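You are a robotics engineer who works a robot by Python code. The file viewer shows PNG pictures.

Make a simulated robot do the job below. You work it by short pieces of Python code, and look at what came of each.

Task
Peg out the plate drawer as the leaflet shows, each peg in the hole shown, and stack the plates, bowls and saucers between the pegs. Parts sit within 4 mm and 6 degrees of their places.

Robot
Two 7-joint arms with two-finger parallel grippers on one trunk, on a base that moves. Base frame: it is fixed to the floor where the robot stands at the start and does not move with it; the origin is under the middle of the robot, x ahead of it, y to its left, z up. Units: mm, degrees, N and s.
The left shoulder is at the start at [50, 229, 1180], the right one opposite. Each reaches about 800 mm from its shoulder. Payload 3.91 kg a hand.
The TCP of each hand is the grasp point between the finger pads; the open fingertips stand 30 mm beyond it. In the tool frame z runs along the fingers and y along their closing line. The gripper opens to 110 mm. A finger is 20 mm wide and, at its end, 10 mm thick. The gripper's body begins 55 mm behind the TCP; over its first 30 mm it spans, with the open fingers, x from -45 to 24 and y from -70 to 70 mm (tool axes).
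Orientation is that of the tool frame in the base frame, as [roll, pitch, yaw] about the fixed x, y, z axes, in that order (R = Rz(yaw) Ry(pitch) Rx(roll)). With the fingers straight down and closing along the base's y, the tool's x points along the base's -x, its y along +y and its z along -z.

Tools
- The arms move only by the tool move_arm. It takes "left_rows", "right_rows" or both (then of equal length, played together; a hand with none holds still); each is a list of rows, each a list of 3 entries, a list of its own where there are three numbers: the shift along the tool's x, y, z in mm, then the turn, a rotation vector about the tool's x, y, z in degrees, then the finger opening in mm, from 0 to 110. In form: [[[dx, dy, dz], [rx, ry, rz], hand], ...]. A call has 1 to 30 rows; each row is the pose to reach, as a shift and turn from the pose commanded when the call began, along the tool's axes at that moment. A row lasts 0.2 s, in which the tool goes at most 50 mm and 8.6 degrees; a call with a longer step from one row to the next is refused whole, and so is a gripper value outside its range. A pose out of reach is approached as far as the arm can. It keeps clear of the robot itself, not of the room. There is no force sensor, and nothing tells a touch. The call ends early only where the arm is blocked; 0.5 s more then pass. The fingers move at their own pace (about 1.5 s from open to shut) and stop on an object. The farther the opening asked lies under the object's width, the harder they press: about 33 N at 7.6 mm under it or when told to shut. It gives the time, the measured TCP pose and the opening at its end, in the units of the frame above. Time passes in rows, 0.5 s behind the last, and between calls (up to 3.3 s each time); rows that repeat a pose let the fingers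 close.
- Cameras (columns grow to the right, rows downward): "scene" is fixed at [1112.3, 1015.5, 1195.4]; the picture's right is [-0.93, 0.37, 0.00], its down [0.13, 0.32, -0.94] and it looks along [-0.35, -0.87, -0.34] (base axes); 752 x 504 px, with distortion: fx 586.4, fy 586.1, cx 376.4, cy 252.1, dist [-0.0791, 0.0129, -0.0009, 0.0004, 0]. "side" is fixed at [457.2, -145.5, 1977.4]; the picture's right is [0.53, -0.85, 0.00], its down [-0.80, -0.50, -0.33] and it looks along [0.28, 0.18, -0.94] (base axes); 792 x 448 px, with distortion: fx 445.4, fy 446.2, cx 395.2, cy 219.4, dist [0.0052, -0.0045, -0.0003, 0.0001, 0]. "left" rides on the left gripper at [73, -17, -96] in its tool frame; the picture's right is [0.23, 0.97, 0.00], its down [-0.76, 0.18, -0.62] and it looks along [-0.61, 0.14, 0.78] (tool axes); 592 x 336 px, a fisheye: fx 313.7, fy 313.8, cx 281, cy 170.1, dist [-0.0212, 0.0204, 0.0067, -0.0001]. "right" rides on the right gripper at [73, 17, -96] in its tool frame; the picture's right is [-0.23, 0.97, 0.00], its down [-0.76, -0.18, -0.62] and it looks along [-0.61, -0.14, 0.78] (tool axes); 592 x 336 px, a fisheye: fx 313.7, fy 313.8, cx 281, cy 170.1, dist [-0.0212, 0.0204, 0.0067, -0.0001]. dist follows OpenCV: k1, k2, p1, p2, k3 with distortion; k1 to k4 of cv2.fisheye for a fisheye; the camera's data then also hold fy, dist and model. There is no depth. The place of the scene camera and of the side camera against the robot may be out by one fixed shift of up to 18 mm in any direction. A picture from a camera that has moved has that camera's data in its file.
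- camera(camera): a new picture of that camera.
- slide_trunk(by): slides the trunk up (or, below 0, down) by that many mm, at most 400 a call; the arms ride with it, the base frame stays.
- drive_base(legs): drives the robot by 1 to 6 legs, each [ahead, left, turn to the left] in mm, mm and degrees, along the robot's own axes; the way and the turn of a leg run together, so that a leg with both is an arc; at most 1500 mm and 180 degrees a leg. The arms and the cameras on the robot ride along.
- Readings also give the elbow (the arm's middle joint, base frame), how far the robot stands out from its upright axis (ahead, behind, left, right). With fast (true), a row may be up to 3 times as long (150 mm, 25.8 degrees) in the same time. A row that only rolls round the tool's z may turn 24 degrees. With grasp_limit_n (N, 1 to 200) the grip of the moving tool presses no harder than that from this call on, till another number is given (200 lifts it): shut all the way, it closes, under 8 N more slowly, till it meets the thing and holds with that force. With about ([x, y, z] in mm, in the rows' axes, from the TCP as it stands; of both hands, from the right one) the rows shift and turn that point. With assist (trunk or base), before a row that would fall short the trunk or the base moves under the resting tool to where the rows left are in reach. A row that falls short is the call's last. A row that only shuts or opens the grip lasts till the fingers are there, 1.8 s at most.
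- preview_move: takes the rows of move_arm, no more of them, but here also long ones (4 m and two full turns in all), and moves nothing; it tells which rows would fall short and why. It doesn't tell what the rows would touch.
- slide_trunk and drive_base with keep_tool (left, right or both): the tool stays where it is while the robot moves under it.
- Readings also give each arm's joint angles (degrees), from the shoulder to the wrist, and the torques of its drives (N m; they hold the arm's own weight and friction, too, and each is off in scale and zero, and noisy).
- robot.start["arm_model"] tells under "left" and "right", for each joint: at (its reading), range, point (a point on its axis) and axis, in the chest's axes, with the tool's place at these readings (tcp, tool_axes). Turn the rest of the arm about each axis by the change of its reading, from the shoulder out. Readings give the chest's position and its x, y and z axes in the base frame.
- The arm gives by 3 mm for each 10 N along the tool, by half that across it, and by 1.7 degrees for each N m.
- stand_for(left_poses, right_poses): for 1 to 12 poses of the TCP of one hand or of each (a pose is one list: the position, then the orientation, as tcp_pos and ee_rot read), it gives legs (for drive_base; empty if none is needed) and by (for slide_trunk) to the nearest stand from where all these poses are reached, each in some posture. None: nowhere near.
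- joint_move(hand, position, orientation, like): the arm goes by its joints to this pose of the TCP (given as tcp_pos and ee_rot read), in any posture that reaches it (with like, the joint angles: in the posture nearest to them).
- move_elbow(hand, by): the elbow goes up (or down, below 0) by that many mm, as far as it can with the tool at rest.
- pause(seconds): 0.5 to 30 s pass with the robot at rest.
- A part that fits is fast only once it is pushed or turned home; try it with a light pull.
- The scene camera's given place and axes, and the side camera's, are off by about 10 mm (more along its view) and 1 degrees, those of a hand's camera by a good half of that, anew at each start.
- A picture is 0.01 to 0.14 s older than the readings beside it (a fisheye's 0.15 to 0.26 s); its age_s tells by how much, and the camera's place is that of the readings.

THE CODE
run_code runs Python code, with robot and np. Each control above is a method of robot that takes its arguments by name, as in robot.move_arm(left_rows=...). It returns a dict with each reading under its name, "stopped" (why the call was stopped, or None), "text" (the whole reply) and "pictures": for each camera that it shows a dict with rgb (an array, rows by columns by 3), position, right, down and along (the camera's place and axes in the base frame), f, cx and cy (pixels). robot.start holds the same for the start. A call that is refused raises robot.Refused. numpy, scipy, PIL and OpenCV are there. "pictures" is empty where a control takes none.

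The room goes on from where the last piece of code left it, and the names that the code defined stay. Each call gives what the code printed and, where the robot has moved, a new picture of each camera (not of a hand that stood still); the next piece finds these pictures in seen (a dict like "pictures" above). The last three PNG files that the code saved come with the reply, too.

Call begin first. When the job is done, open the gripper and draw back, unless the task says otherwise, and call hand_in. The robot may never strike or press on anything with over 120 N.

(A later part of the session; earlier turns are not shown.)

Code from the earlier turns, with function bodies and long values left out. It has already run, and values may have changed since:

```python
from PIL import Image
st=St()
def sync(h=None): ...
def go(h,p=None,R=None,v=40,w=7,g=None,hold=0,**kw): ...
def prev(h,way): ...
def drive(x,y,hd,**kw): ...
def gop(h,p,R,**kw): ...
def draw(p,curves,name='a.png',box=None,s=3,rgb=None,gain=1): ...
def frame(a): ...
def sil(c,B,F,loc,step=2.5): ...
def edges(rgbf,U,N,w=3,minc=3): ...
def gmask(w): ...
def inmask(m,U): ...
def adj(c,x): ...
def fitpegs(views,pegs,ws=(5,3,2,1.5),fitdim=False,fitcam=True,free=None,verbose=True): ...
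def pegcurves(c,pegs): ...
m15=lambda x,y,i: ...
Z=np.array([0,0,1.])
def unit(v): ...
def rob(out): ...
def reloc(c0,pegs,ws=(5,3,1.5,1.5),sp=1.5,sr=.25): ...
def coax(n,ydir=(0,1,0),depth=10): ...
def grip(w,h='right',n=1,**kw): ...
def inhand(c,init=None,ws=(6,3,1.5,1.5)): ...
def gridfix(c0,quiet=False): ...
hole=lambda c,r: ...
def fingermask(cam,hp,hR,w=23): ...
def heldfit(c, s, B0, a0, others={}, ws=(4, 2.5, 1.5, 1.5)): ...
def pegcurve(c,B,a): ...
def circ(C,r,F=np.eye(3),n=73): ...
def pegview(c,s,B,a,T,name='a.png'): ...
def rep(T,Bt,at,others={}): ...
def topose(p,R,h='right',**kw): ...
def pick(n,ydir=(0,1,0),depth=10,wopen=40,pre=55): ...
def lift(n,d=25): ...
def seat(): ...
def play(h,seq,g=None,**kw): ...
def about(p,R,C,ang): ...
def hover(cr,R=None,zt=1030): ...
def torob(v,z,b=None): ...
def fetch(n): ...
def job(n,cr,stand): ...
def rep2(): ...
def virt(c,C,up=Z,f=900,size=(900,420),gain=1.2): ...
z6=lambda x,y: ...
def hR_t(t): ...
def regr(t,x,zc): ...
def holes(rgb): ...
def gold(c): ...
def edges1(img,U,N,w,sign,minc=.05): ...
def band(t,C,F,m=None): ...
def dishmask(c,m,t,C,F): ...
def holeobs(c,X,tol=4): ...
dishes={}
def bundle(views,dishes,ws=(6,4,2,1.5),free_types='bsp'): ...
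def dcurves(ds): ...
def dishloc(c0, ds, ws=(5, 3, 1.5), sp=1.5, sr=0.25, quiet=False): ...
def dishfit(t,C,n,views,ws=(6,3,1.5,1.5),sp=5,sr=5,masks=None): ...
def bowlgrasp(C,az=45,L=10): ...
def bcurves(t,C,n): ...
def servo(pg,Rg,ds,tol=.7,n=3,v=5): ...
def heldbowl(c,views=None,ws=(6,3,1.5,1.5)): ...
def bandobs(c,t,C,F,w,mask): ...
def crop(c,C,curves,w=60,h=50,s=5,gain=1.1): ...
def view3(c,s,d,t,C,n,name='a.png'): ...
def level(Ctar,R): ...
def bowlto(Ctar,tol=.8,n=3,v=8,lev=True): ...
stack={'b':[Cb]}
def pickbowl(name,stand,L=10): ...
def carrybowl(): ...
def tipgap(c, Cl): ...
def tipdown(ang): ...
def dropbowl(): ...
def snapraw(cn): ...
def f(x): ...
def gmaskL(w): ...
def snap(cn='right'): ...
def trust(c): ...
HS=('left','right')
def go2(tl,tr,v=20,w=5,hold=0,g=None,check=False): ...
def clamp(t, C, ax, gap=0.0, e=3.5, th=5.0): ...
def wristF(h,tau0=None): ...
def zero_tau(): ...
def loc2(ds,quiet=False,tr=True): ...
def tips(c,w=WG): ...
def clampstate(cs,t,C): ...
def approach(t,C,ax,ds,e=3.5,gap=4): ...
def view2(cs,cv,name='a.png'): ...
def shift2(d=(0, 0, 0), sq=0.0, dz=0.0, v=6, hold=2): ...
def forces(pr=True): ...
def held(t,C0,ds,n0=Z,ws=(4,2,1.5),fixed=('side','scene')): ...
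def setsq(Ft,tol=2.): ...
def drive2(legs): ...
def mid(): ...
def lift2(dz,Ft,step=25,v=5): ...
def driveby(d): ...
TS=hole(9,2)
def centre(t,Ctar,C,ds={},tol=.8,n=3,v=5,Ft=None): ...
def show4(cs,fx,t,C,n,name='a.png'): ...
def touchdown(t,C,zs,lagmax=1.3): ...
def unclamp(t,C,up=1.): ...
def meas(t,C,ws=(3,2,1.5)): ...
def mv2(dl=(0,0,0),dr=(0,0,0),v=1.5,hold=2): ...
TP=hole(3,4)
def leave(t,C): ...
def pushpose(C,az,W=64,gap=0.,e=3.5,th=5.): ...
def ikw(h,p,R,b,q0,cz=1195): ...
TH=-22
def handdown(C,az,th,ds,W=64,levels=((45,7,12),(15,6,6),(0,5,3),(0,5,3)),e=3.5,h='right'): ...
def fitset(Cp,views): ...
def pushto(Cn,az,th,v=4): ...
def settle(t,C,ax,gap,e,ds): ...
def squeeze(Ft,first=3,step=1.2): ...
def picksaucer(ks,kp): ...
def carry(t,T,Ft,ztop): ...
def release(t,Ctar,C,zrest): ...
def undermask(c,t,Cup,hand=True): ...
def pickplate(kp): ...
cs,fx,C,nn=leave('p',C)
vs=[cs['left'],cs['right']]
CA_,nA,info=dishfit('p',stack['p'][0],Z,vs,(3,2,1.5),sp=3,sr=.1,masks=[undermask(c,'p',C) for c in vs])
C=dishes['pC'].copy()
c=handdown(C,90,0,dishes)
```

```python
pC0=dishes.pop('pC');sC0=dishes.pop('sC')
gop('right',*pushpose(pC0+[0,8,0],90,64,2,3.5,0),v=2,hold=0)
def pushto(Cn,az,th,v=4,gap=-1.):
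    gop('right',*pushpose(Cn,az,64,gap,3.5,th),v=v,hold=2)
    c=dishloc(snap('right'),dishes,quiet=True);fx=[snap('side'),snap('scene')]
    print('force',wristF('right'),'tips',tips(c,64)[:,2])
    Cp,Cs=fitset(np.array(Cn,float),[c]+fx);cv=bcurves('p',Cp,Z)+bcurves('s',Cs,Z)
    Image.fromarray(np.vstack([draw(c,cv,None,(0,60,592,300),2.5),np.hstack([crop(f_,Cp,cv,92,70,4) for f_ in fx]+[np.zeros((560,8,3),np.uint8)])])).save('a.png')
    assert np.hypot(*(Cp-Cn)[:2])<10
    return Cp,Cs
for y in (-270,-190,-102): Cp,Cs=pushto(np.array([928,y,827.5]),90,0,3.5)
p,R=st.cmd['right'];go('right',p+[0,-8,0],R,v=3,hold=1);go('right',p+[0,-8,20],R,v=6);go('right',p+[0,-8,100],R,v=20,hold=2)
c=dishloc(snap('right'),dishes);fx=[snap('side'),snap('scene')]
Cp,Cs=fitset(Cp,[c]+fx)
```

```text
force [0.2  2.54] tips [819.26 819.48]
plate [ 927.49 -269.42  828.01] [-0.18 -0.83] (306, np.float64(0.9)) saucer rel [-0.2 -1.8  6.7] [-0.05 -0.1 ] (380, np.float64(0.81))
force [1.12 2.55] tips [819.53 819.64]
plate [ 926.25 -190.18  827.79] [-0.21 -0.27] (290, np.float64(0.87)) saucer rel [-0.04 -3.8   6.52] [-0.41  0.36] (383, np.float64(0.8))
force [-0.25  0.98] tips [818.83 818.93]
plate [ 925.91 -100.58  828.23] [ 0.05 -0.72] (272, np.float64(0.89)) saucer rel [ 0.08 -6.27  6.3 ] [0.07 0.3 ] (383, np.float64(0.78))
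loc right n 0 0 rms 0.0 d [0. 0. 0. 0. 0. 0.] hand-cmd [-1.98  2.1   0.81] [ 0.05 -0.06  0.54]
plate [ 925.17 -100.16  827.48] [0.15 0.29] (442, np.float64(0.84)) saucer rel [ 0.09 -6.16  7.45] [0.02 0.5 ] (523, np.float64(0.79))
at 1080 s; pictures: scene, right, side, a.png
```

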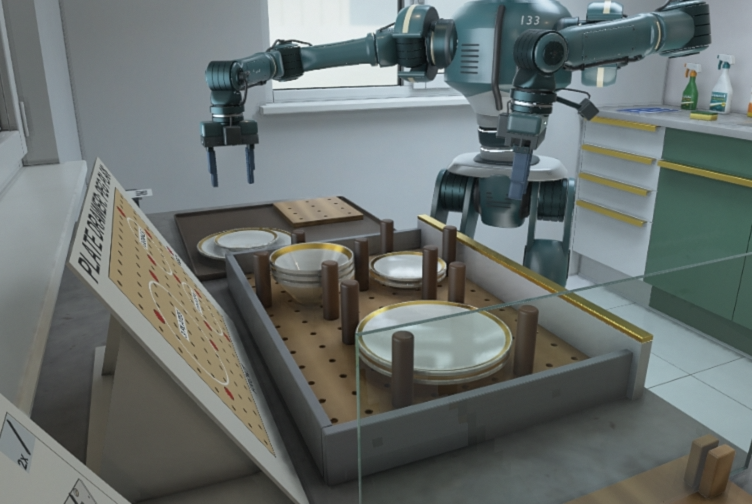

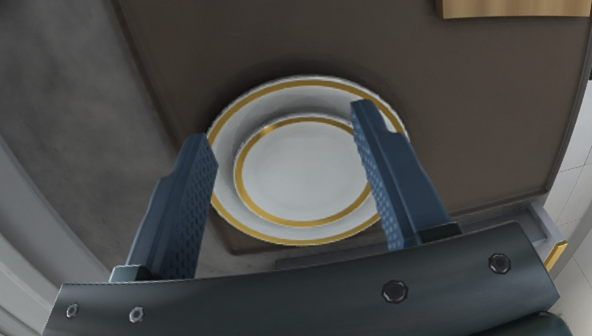

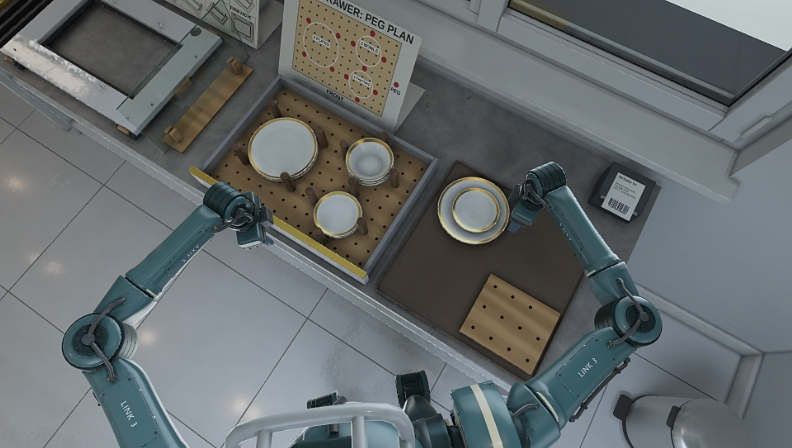

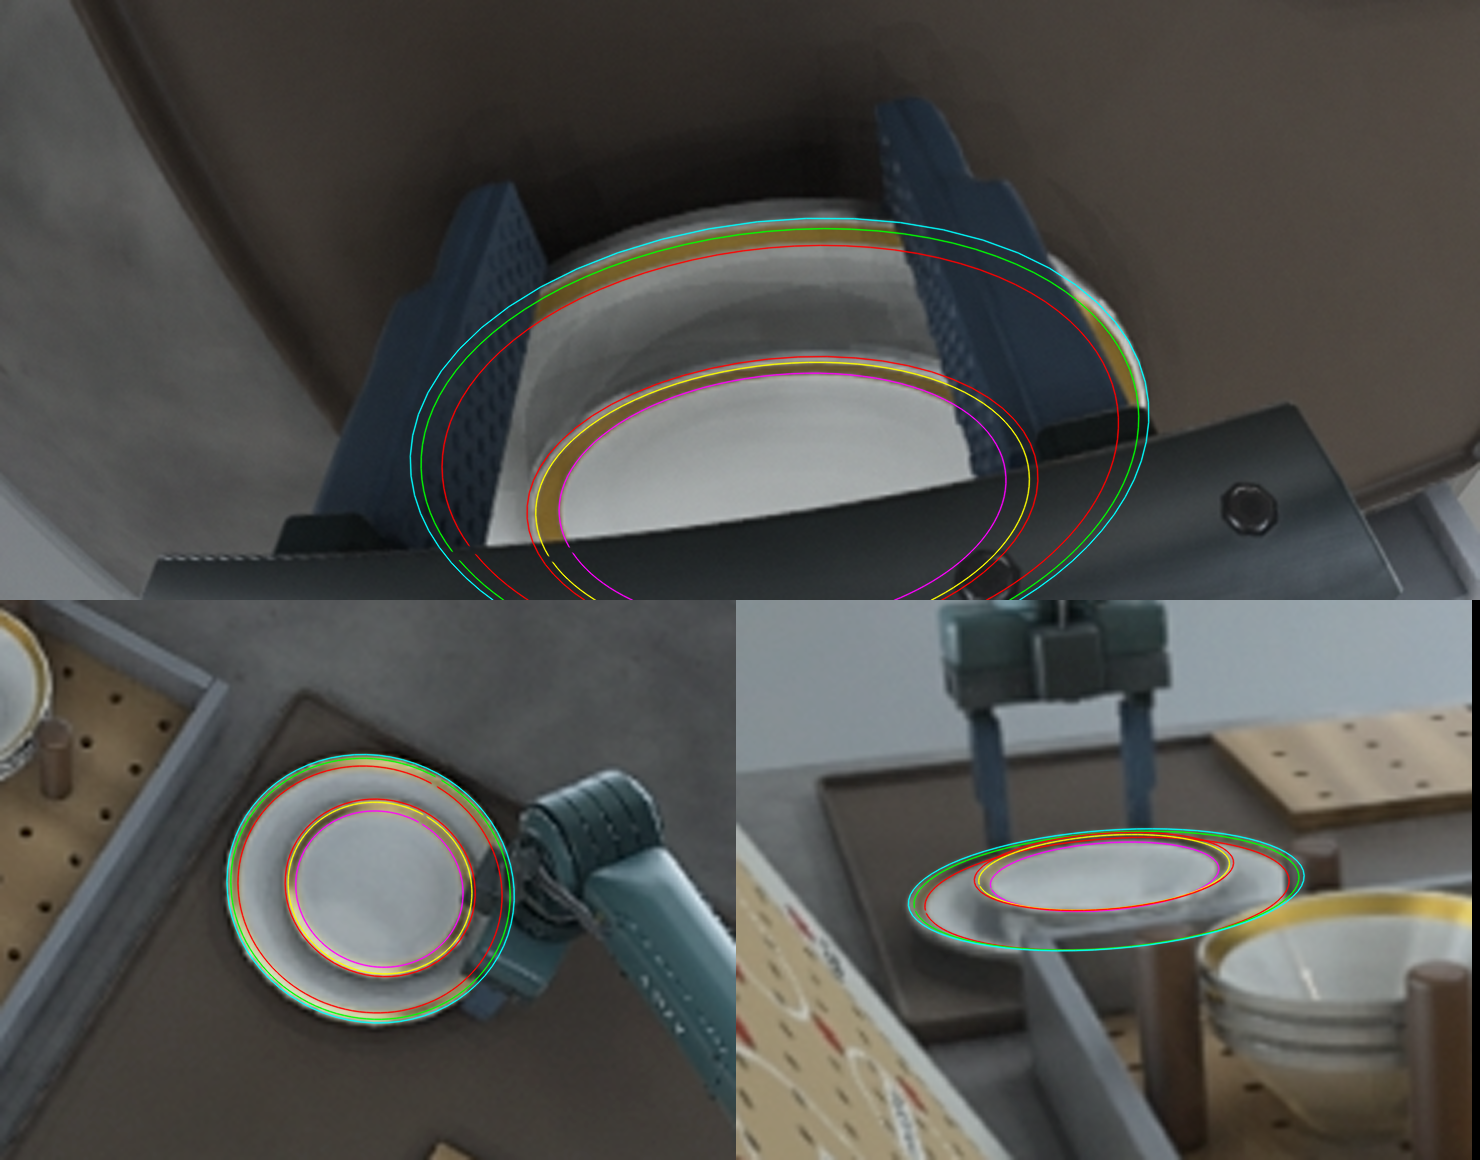

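```python
dishes['pC']=np.r_[Cp[:2],827.5];dishes['sC']=np.r_[Cs[:2],834.6];C=dishes['pC'].copy()
sync('right')
gop('right',*pushpose(C+Z*100,135,gap=7,th=-12),v=25,w=5)
gop('right',*pushpose(C+Z*100,180,gap=7,th=TH),v=25,w=5,hold=2)
c=handdown(C,180,TH,dishes,levels=((45,8,12),(15,7,6),(0,6,3),(0,6,3)));zero_tau()
pC0=dishes.pop('pC');sC0=dishes.pop('sC')
gop('right',*pushpose(pC0+[-7,0,0],180,64,2,3.5,TH),v=2,hold=0)
for x in (880,800,716): Cp,Cs=pushto(np.array([x,-101,827.5]),180,TH,4,gap=.5)
p,R=st.cmd['right'];go('right',p+[8,0,0],R,v=3,hold=1);go('right',p+[8,0,20],R,v=6);go('right',p+[8,0,125],R,v=20,hold=2)
c=dishloc(snap('right'),dishes);fx=[snap('side'),snap('scene')]
Cp,Cs=fitset(Cp,[c]+fx)
```

```text
loc right n 169 0 rms 0.65 d [-0.61 -0.09  0.41 -0.05  0.02 -0.02] hand-cmd [ 0.92 -1.98 -1.26] [ 0.26  0.21 -0.29]
loc right n 105 0 rms 0.69 d [-0.26 -0.93 -0.24 -0.07  0.03  0.06] hand-cmd [-0.36  0.19 -1.82] [-0.43 -0.08  0.31]
loc right n 85 1 rms 0.79 d [ 0.58  0.82 -0.09 -0.03 -0.03 -0.15] hand-cmd [ 0.13 -0.    0.43] [ 0.02 -0.23 -0.42]
loc right n 75 1 rms 0.76 d [-0.01  0.31 -0.45 -0.02 -0.01 -0.13] hand-cmd [-0.02 -0.39  0.44] [0.28 0.18 0.07]
loc right n 73 1 rms 0.82 d [ 0.2   0.59 -0.08 -0.11 -0.03 -0.06] hand-cmd [0.69 0.59 1.43] [-0.07 -0.23  0.11]
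gap [7.59 7.81] tip z [820.74 820.66]
force [-4.13 -1.76] tips [820.68 820.87]
plate [ 883.45 -103.45  828.4 ] [-0.38 -0.75] (228, np.float64(0.97)) saucer rel [ 1.08 -4.61  6.05] [0.18 0.52] (239, np.float64(0.74))
force [-3.31 -1.97] tips [821.11 821.23]
plate [803.23 -99.22 828.72] [-0.14 -1.42] (144, np.float64(0.9)) saucer rel [ 3.13 -7.21  6.46] [ 0.07 -0.16] (259, np.float64(0.74))
force [-2.85 -1.52] tips [820.59 820.7 ]
plate [717.79 -99.62 829.11] [ 1.53 -2.45] (121, np.float64(0.89)) saucer rel [ 5.65 -7.55  5.63] [0.07 0.08] (191, np.float64(0.67))
loc right n 0 21 rms 0.68 d [ 0.13 -1.    0.42  0.05 -0.06 -0.02] hand-cmd [ 0.55 -0.86  0.11] [ 0.02 -0.12  0.15]
plate [ 717.77 -101.6   827.27] [-0.27 -0.52] (350, np.float64(0.85)) saucer rel [ 5.64 -5.59  7.36] [0.07 0.39] (440, np.float64(0.72))
at 1108 s; pictures: scene, right, side, a.png
```

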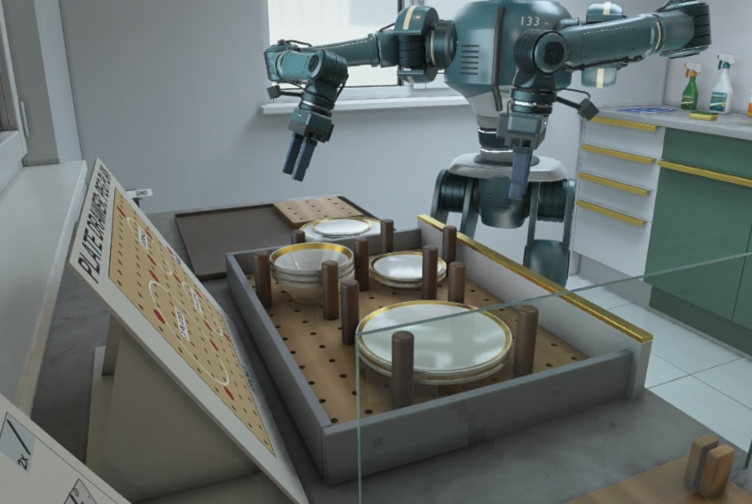

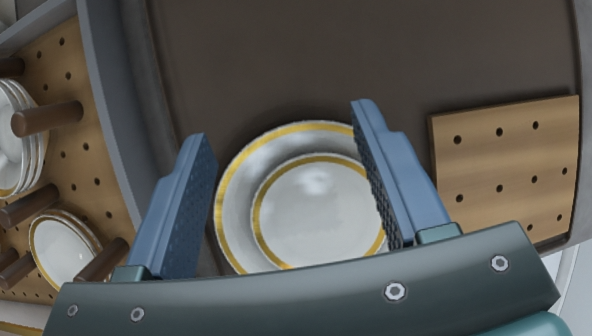

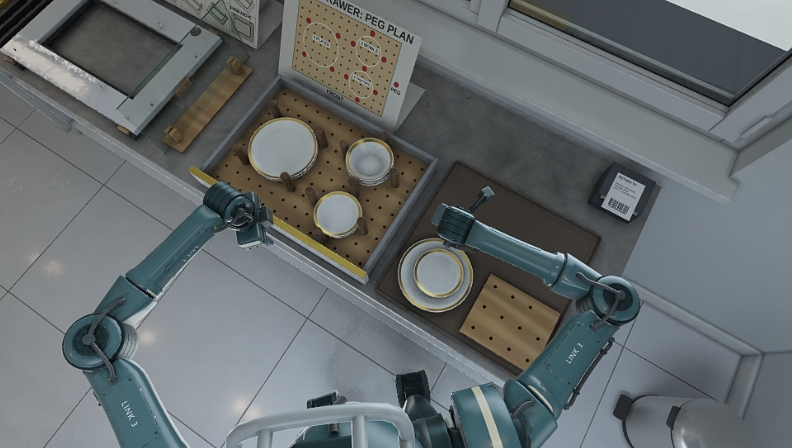

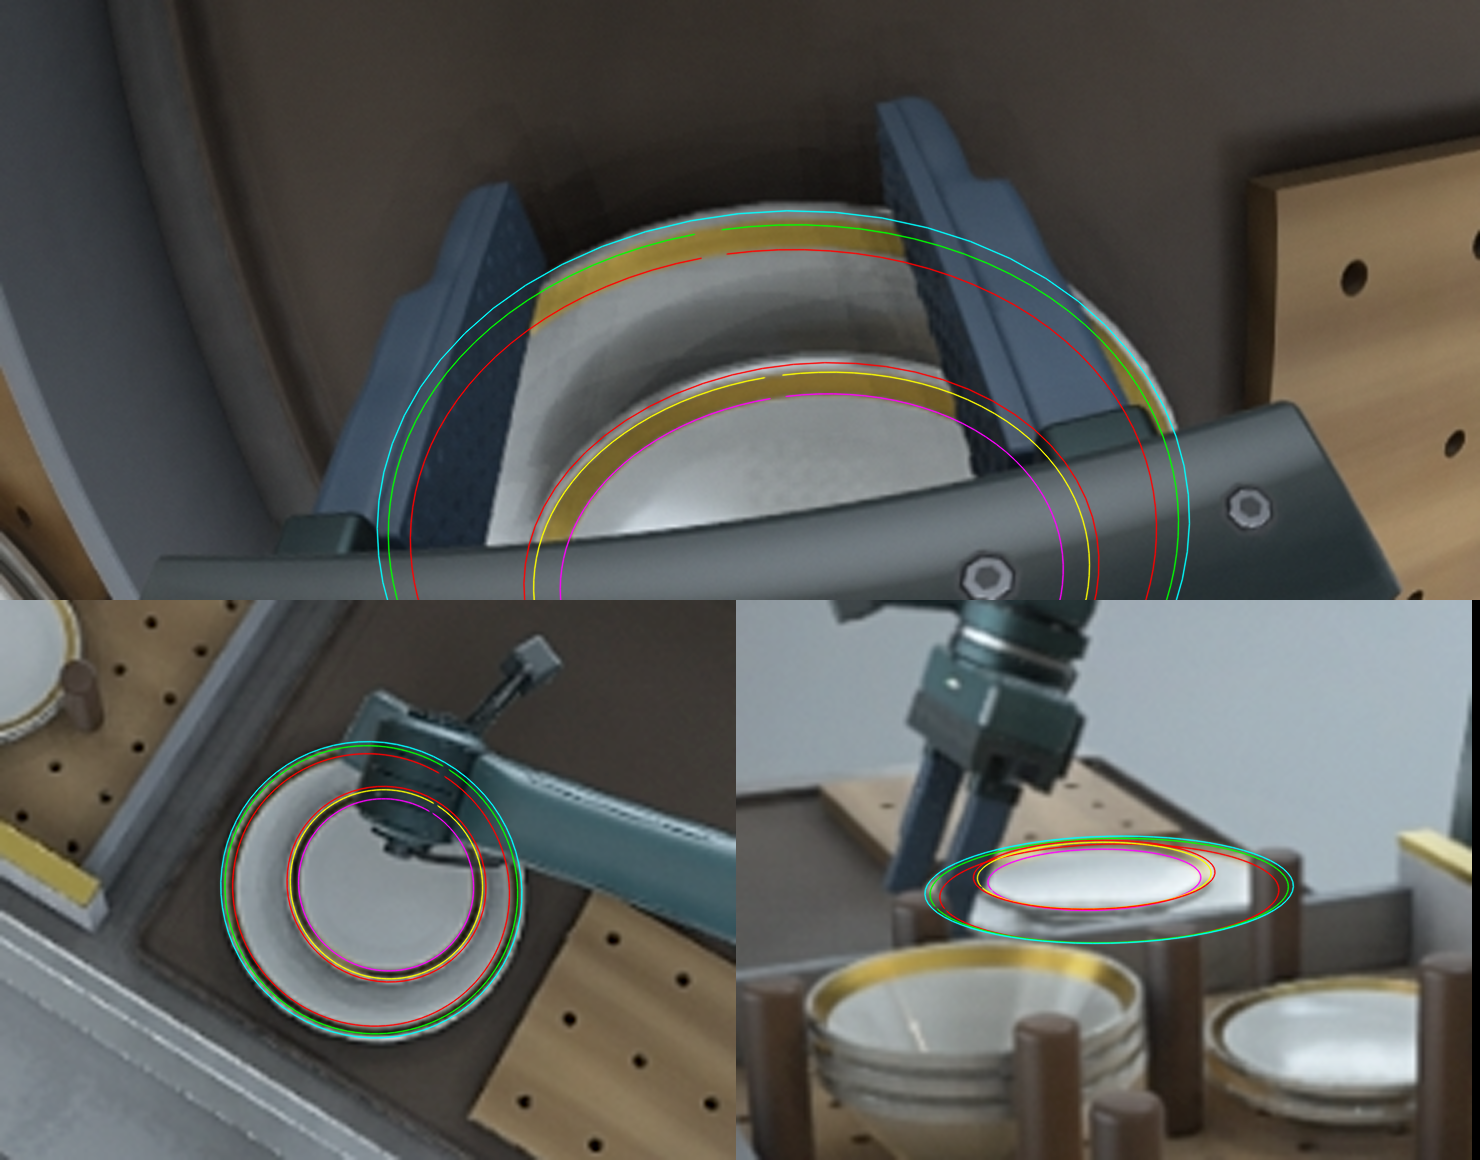

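```python
dishes['pC']=np.r_[Cp[:2],827.5];dishes['sC']=np.r_[Cs[:2],834.6]
drive(252,-429,35)
C=dishes['sC'].copy()
go2(*clamp('s',C+Z*130,135,gap=10),v=20,w=5,hold=2,g=32,check=True)
go2(*clamp('s',C+Z*70,135,gap=8),v=20,hold=2,check=True)
for k in range(2):
    cs=loc2(dishes);fx=[snap('side'),snap('scene')]
    Cp,n1,i1=dishfit('p',dishes['pC'],Z,[cs['left'],cs['right']]+fx,(4,2,1.5),sp=3,sr=2);Cs,n2,i2=dishfit('s',C,Z,[cs['left'],cs['right']]+fx,(4,2,1.5),sp=3,sr=2)
    print(Cp,np.degrees(n1[:2]),i1,Cs,np.degrees(n2[:2]),i2)
    dishes['pC']=np.r_[Cp[:2],827.5];dishes['sC']=np.r_[Cs[:2],834.6]
show4(cs,fx,'s',Cs,n2)
```

```text
base [ 247.7 -429.9   35. ] [251.3, -430.1, 1197.8] [607.0, 295.0, 414.0, 558.0]
loc left n 257 9 rms 0.62 d [ 0.22 -1.97 -0.56 -0.1  -0.04  0.02] hand-cmd [ 1.66 -2.72 -0.31] [ 0.23  0.06 -0.09]
loc right n 266 6 rms 0.71 d [ 0.73 -0.73  0.19 -0.04  0.09 -0.06] hand-cmd [ 1.26 -1.57 -1.16] [-0.21  0.11  0.  ]
[ 717.72 -101.6   827.44] [-0.02  0.03] (556, np.float64(0.63)) [ 723.57 -107.07  834.83] [ 0.04 -0.04] (448, np.float64(0.71))
loc left n 256 9 rms 0.62 d [ 0.26 -1.97 -0.5  -0.09 -0.02  0.02] hand-cmd [0.01 0.   0.04] [ 0.    0.02 -0.01]
loc right n 266 6 rms 0.65 d [ 0.77 -0.74  0.15 -0.03  0.11 -0.06] hand-cmd [ 0.01 -0.   -0.03] [ 0.    0.02 -0.  ]
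[ 717.7  -101.59  827.45] [-0.    0.02] (556, np.float64(0.63)) [ 723.6  -107.1   834.79] [0.04 0.09] (447, np.float64(0.69))
at 1116 s; pictures: scene, right, left, side, a.png
```

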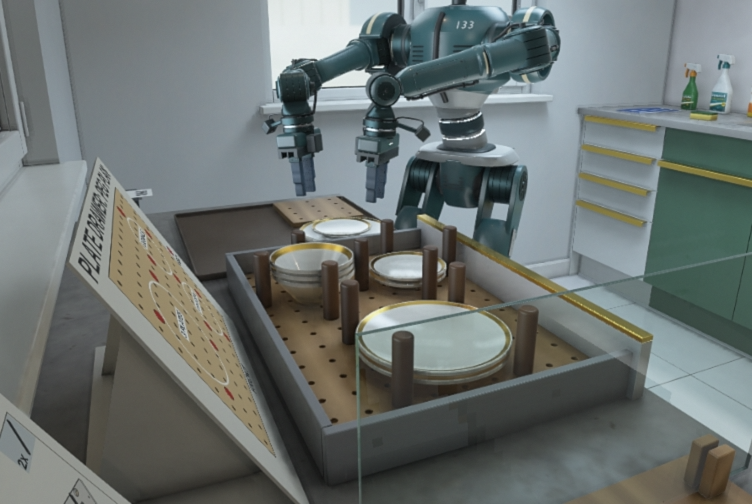

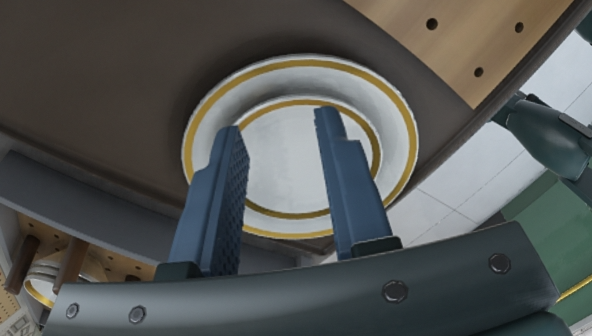

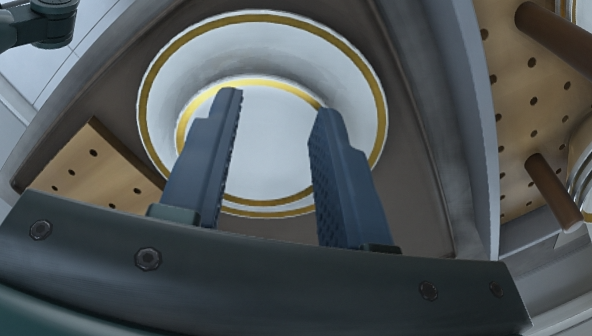

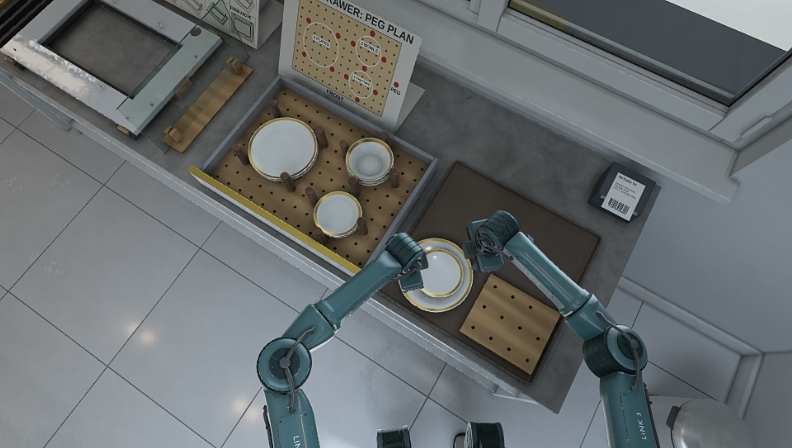

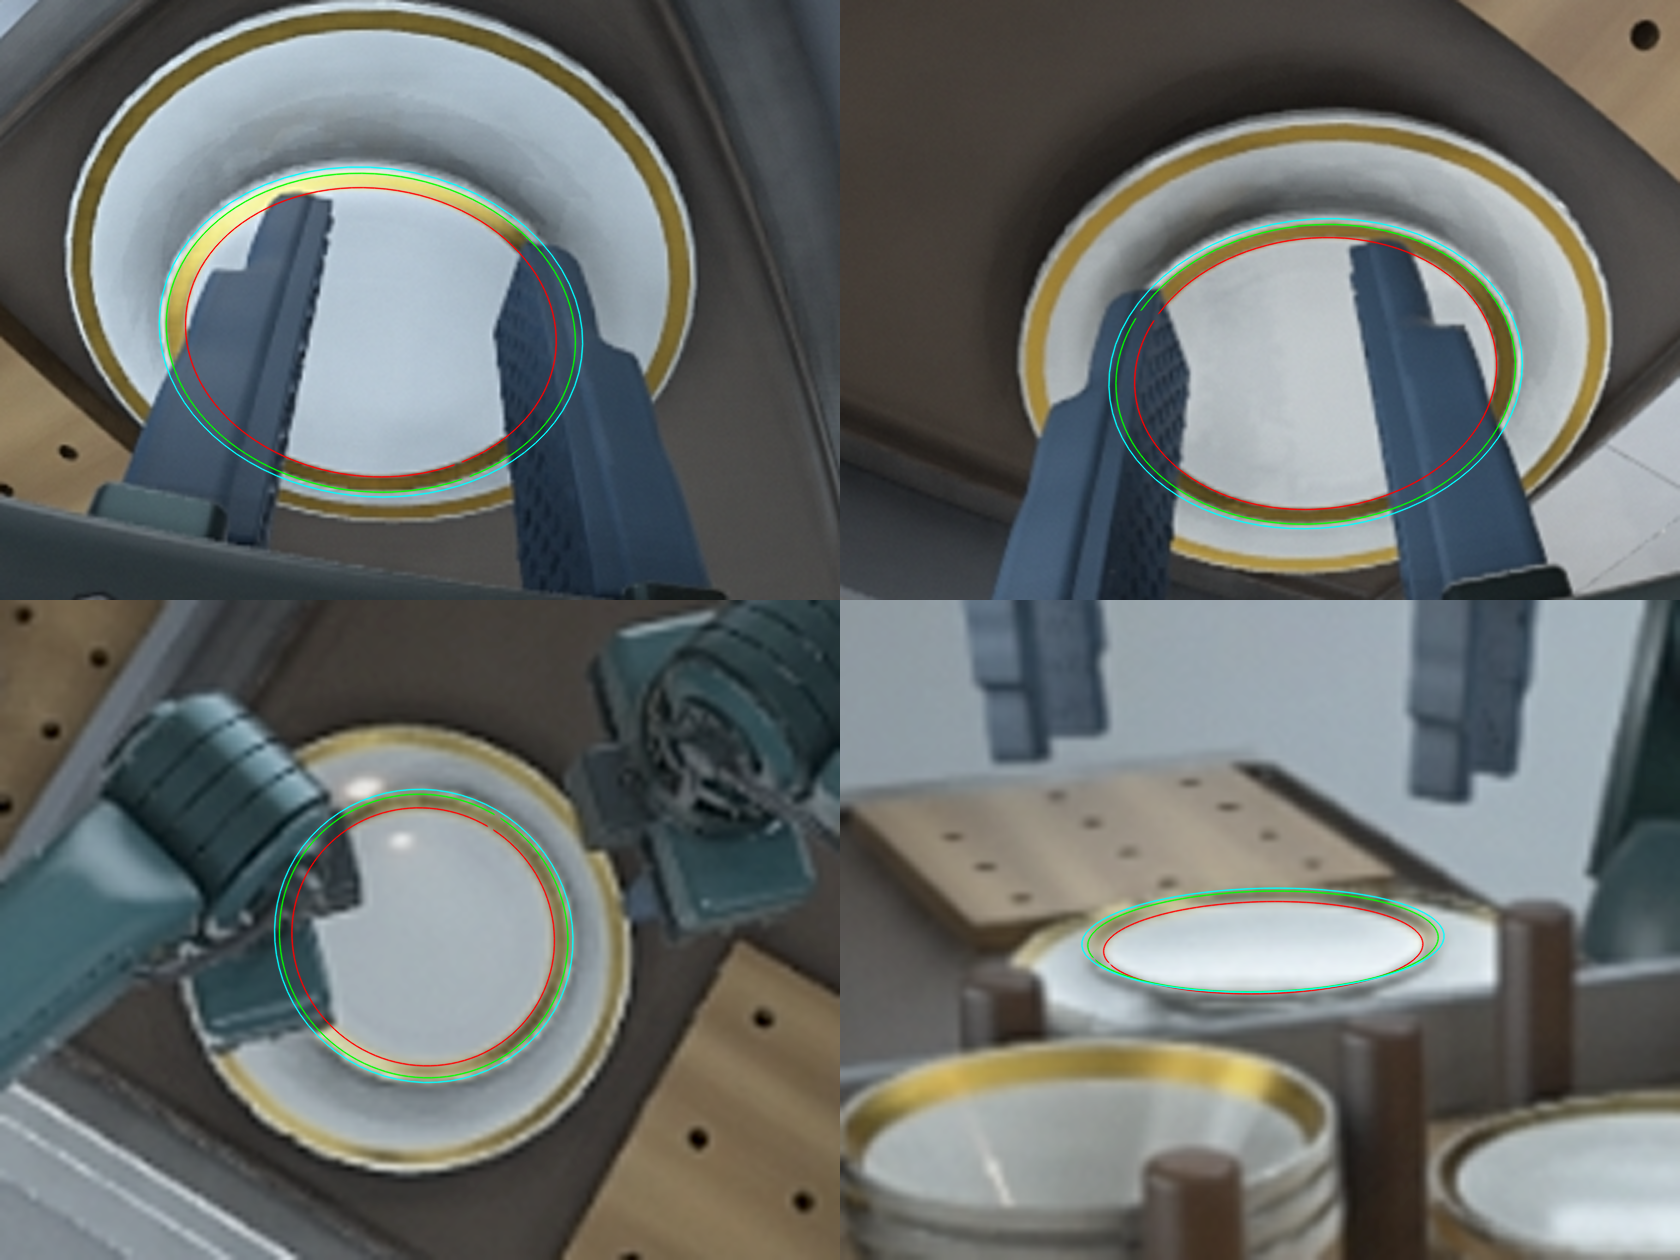

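```python
def picksaucer(ks,kp):
    C=dishes[ks].copy();u=np.array([-.707,.707,0])
    cs=approach('s',C,135,dishes,e=0.,gap=3);zero_tau()
    off=(dishes[kp]-C)@u;print('offset along',off);dishes.pop(ks)
    if off>1.5:
        mv2(u*off,u*(off+4.5),v=1.5);forces();mv2((0,0,0),-u*3.5)
        cs=loc2(dishes,True,True);fx=[snap('side'),snap('scene')]
        C,nn,info=dishfit('s',C+u*off,Z,[cs['left'],cs['right']]+fx,(5,4,2,1.5),sp=3,sr=2);print(C,C-dishes[kp],info);C[2]=834.6
        assert np.hypot(*(C-dishes[kp])[:2])<4 and info[1]<1.
    cs=settle('s',C,135,2.,3.3,dict(dishes,sX=C))
    squeeze(13)
    cs,fx,C,nn=held('s',C,dishes);st.rel=C-mid();st.n=nn
    shift2((0,0,6),v=1.5);forces()
    cs,fx,C,nn=held('s',mid()+st.rel,dishes);st.rel=C-mid();st.n=nn
    show4(cs,fx,'s',C,nn);return C
C=picksaucer('sC','pC')
```

```text
loc left n 165 5 rms 0.65 d [ 0.59 -2.51 -0.92 -0.13  0.06  0.01] hand-cmd [ 0.24  0.44 -0.05] [ 0.18  0.14 -0.08]
loc right n 234 3 rms 0.72 d [ 0.02 -0.52 -0.85 -0.04  0.13 -0.1 ] hand-cmd [0.55 1.12 0.33] [ 0.26 -0.08 -0.05]
loc left n 156 4 rms 0.72 d [ 0.25 -0.85 -0.11 -0.    0.03  0.03] hand-cmd [-0.72  0.4  -0.49] [-0.45 -0.12 -0.09]
loc right n 186 3 rms 0.71 d [ 1.29 -0.65 -1.27  0.09 -0.06 -0.06] hand-cmd [-0.68 -0.53  0.3 ] [-0.09  0.06 -0.04]
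   left radial gap [3.37 3.59] tip below top [-5.03 -5.16]
   right radial gap [3.03 2.62] tip below top [-5.82 -5.76]
   left radial gap [3.48 3.45] tip below top [4.83 4.9 ]
   right radial gap [2.98 2.73] tip below top [4.07 4.2 ]
offset along 8.06526890492384
   squeeze L,R [-0.2   0.31] sideways [0.2  0.11] widths 31.8 31.9 span 149.4
[ 717.91 -100.29  834.53] [0.22 1.3  7.03] (324, np.float64(0.62))
   left radial gap [1.97 2.01] tip below top [8.5  8.49]
   right radial gap [1.93 1.63] tip below top [7.58 7.46]
   left radial gap [1.28 1.58] tip below top [7.51 7.68]
   right radial gap [1.53 1.9 ] tip below top [8.42 8.28]
   squeeze L,R [0.1  0.04] sideways [-0.19 -0.08] widths 31.8 31.9 span 147.7
   squeeze L,R [13.06 11.7 ] sideways [-0.77 -3.44] widths 32.1 32.3 span 145.1
s [ 719.23 -100.69  834.64] tilt [-0.11  0.11] (310, np.float64(0.63))
   left radial gap [-1.58 -1.63] tip below top [8.8  8.76]
   right radial gap [-1.65 -1.51] tip below top [7.63 7.53]
   squeeze L,R [13.42 12.88] sideways [ 0.61 -4.25] widths 32.3 32.3 span 144.4
s [ 718.44 -100.94  839.1 ] tilt [-0.38  0.6 ] (307, np.float64(0.62))
   left radial gap [-1.5  -1.41] tip below top [9.15 9.12]
   right radial gap [-1.69 -1.5 ] tip below top [7.01 6.98]
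at 1134 s; pictures: scene, right, left, side, a.png
```

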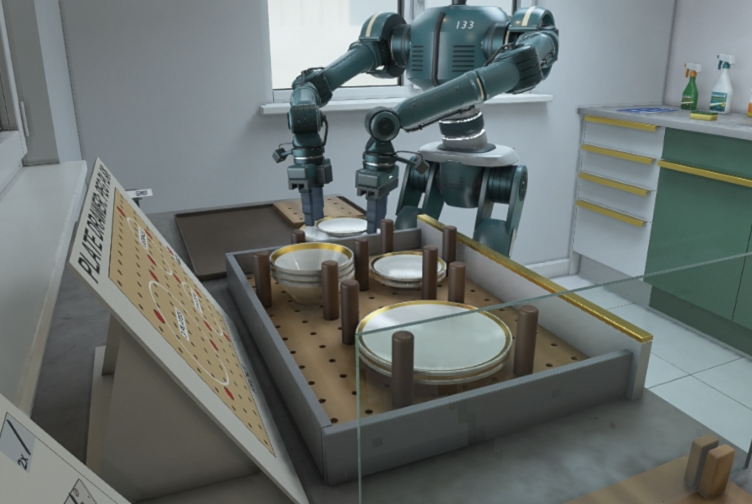

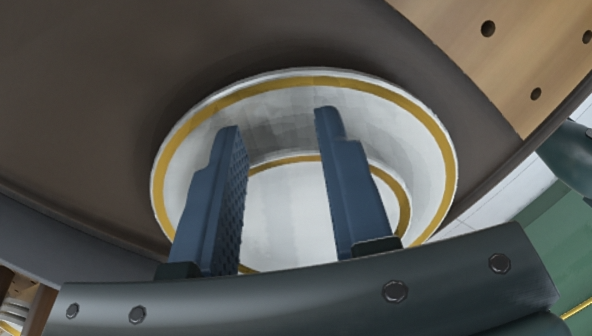

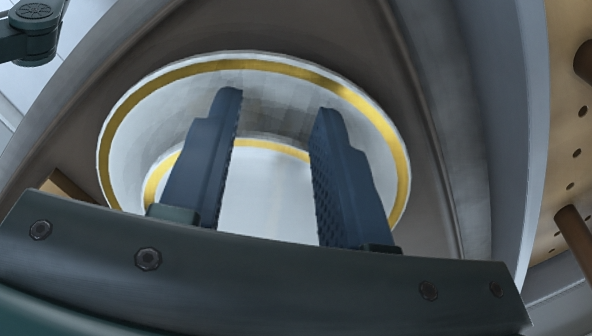

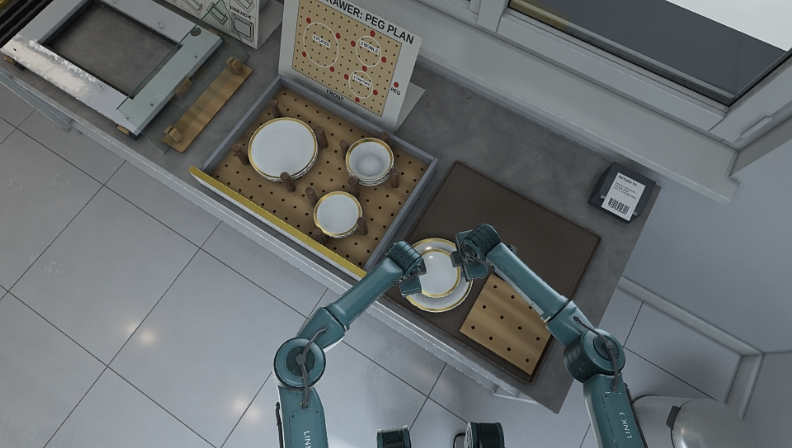

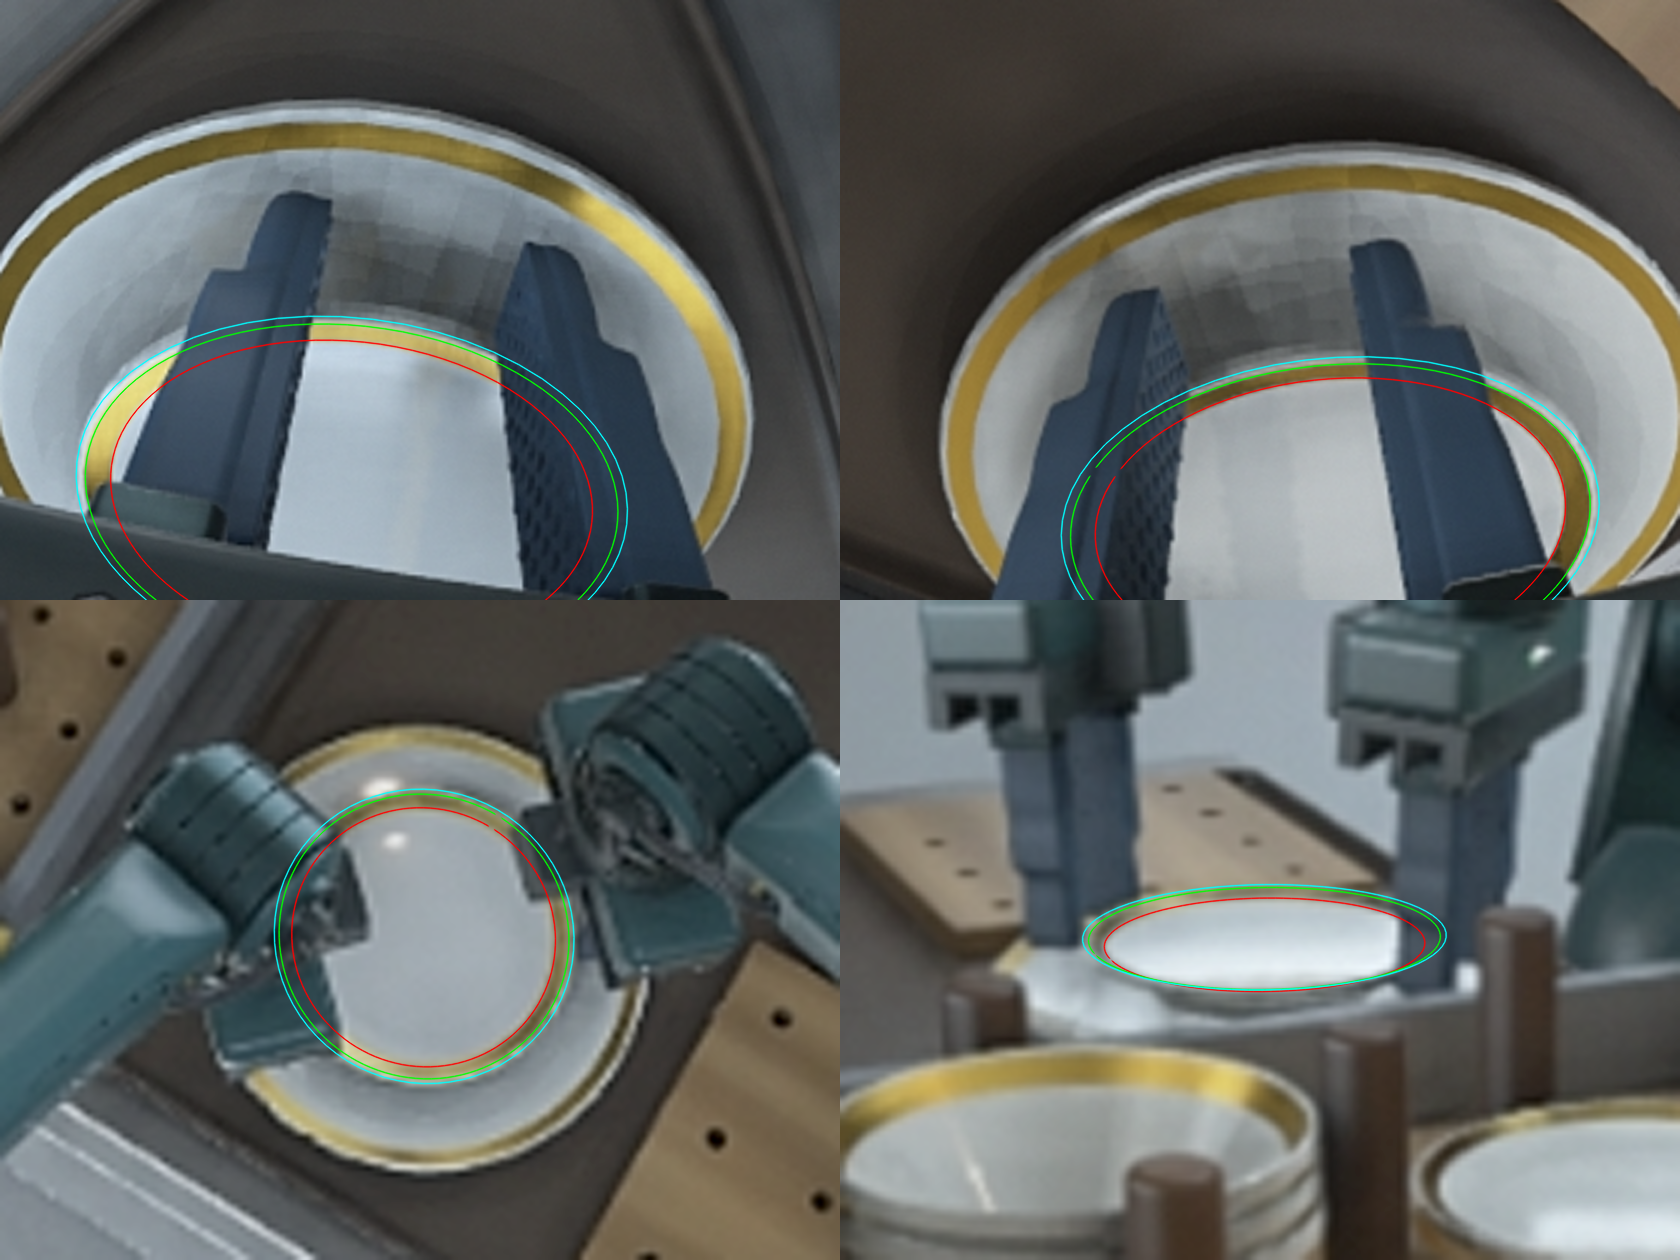

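```python
cs,fx,C,nn=carry('s',TS,13,948)
T=TS+[-.3,-.4,0]
for z in (924,904,886,871):
    cs,fx,C,nn=centre('s',np.r_[T[:2],z],C,Ft=12,tol=1.,v=4)
show4(cs,fx,'s',C,nn)
```

```text
squeeze L,R [13.31 12.85] sideways [ 0.78 -3.72] widths 31.8 32.3 span 145.6
   squeeze L,R [13.89 13.05] sideways [ 0.39 -3.53] widths 31.8 32.3 span 144.5
   squeeze L,R [15.58 15.14] sideways [-0.33 -3.69] widths 32.2 32.3 span 144.8
   squeeze L,R [15.34 14.87] sideways [-0.17 -3.41] widths 32.2 32.3 span 145.2
   squeeze L,R [15.48 15.47] sideways [ 0.69 -4.45] widths 32.2 32.3 span 143.8
s [ 719.98 -100.03  945.69] tilt [-0.46  1.41] (306, np.float64(0.67))
   left radial gap [-1.33 -1.44] tip below top [9.69 9.63]
   right radial gap [-1.97 -1.82] tip below top [6.83 6.75]
base [ 253.3 -137.1   34.9] turned 0.15
   squeeze L,R [15.11 15.32] sideways [ 0.29 -5.62] widths 32.2 32.3 span 144.6
s [721.1  197.13 948.02] tilt [-0.45  1.07] (367, np.float64(0.66))
   left radial gap [-1.   -1.28] tip below top [8.98 8.89]
   right radial gap [-1.68 -1.48] tip below top [6.5  6.45]
off [  1.73  -3.63 128.11]
  err [ 0.19 -0.23  0.19] tilt [-0.47  0.67] F 15.2 (367, np.float64(0.67)) holes [16, 16]
   left radial gap [-1.78 -1.74] tip below top [9.31 9.26]
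   right radial gap [-1.47 -1.1 ] tip below top [6.32 6.3 ]
  err [-0.38 -0.27  0.24] tilt [-0.44  0.68] F 14.4 (351, np.float64(0.68)) holes [15, 13]
   left radial gap [-1.86 -1.91] tip below top [9.44 9.34]
   right radial gap [-1.44 -1.13] tip below top [6.26 6.25]
  err [ 0.8  -0.98 -0.42] tilt [-0.14  0.67] F 13.7 (361, np.float64(0.8)) holes [11, 11]
  err [-0.17  0.44 -0.59] tilt [-0.56  0.81] F 14.0 (361, np.float64(0.85)) holes [10, 11]
   left radial gap [-1.72 -1.76] tip below top [9.44 9.35]
   right radial gap [-1.65 -1.39] tip below top [6.42 6.39]
  err [-0.54  0.28  0.47] tilt [0.07 0.51] F 13.6 (330, np.float64(0.83)) holes [7, 9]
   left radial gap [-1.63 -1.64] tip below top [8.77 8.71]
   right radial gap [-1.53 -1.26] tip below top [6.96 6.87]
at 1151 s; pictures: scene, right, left, side, a.png
```

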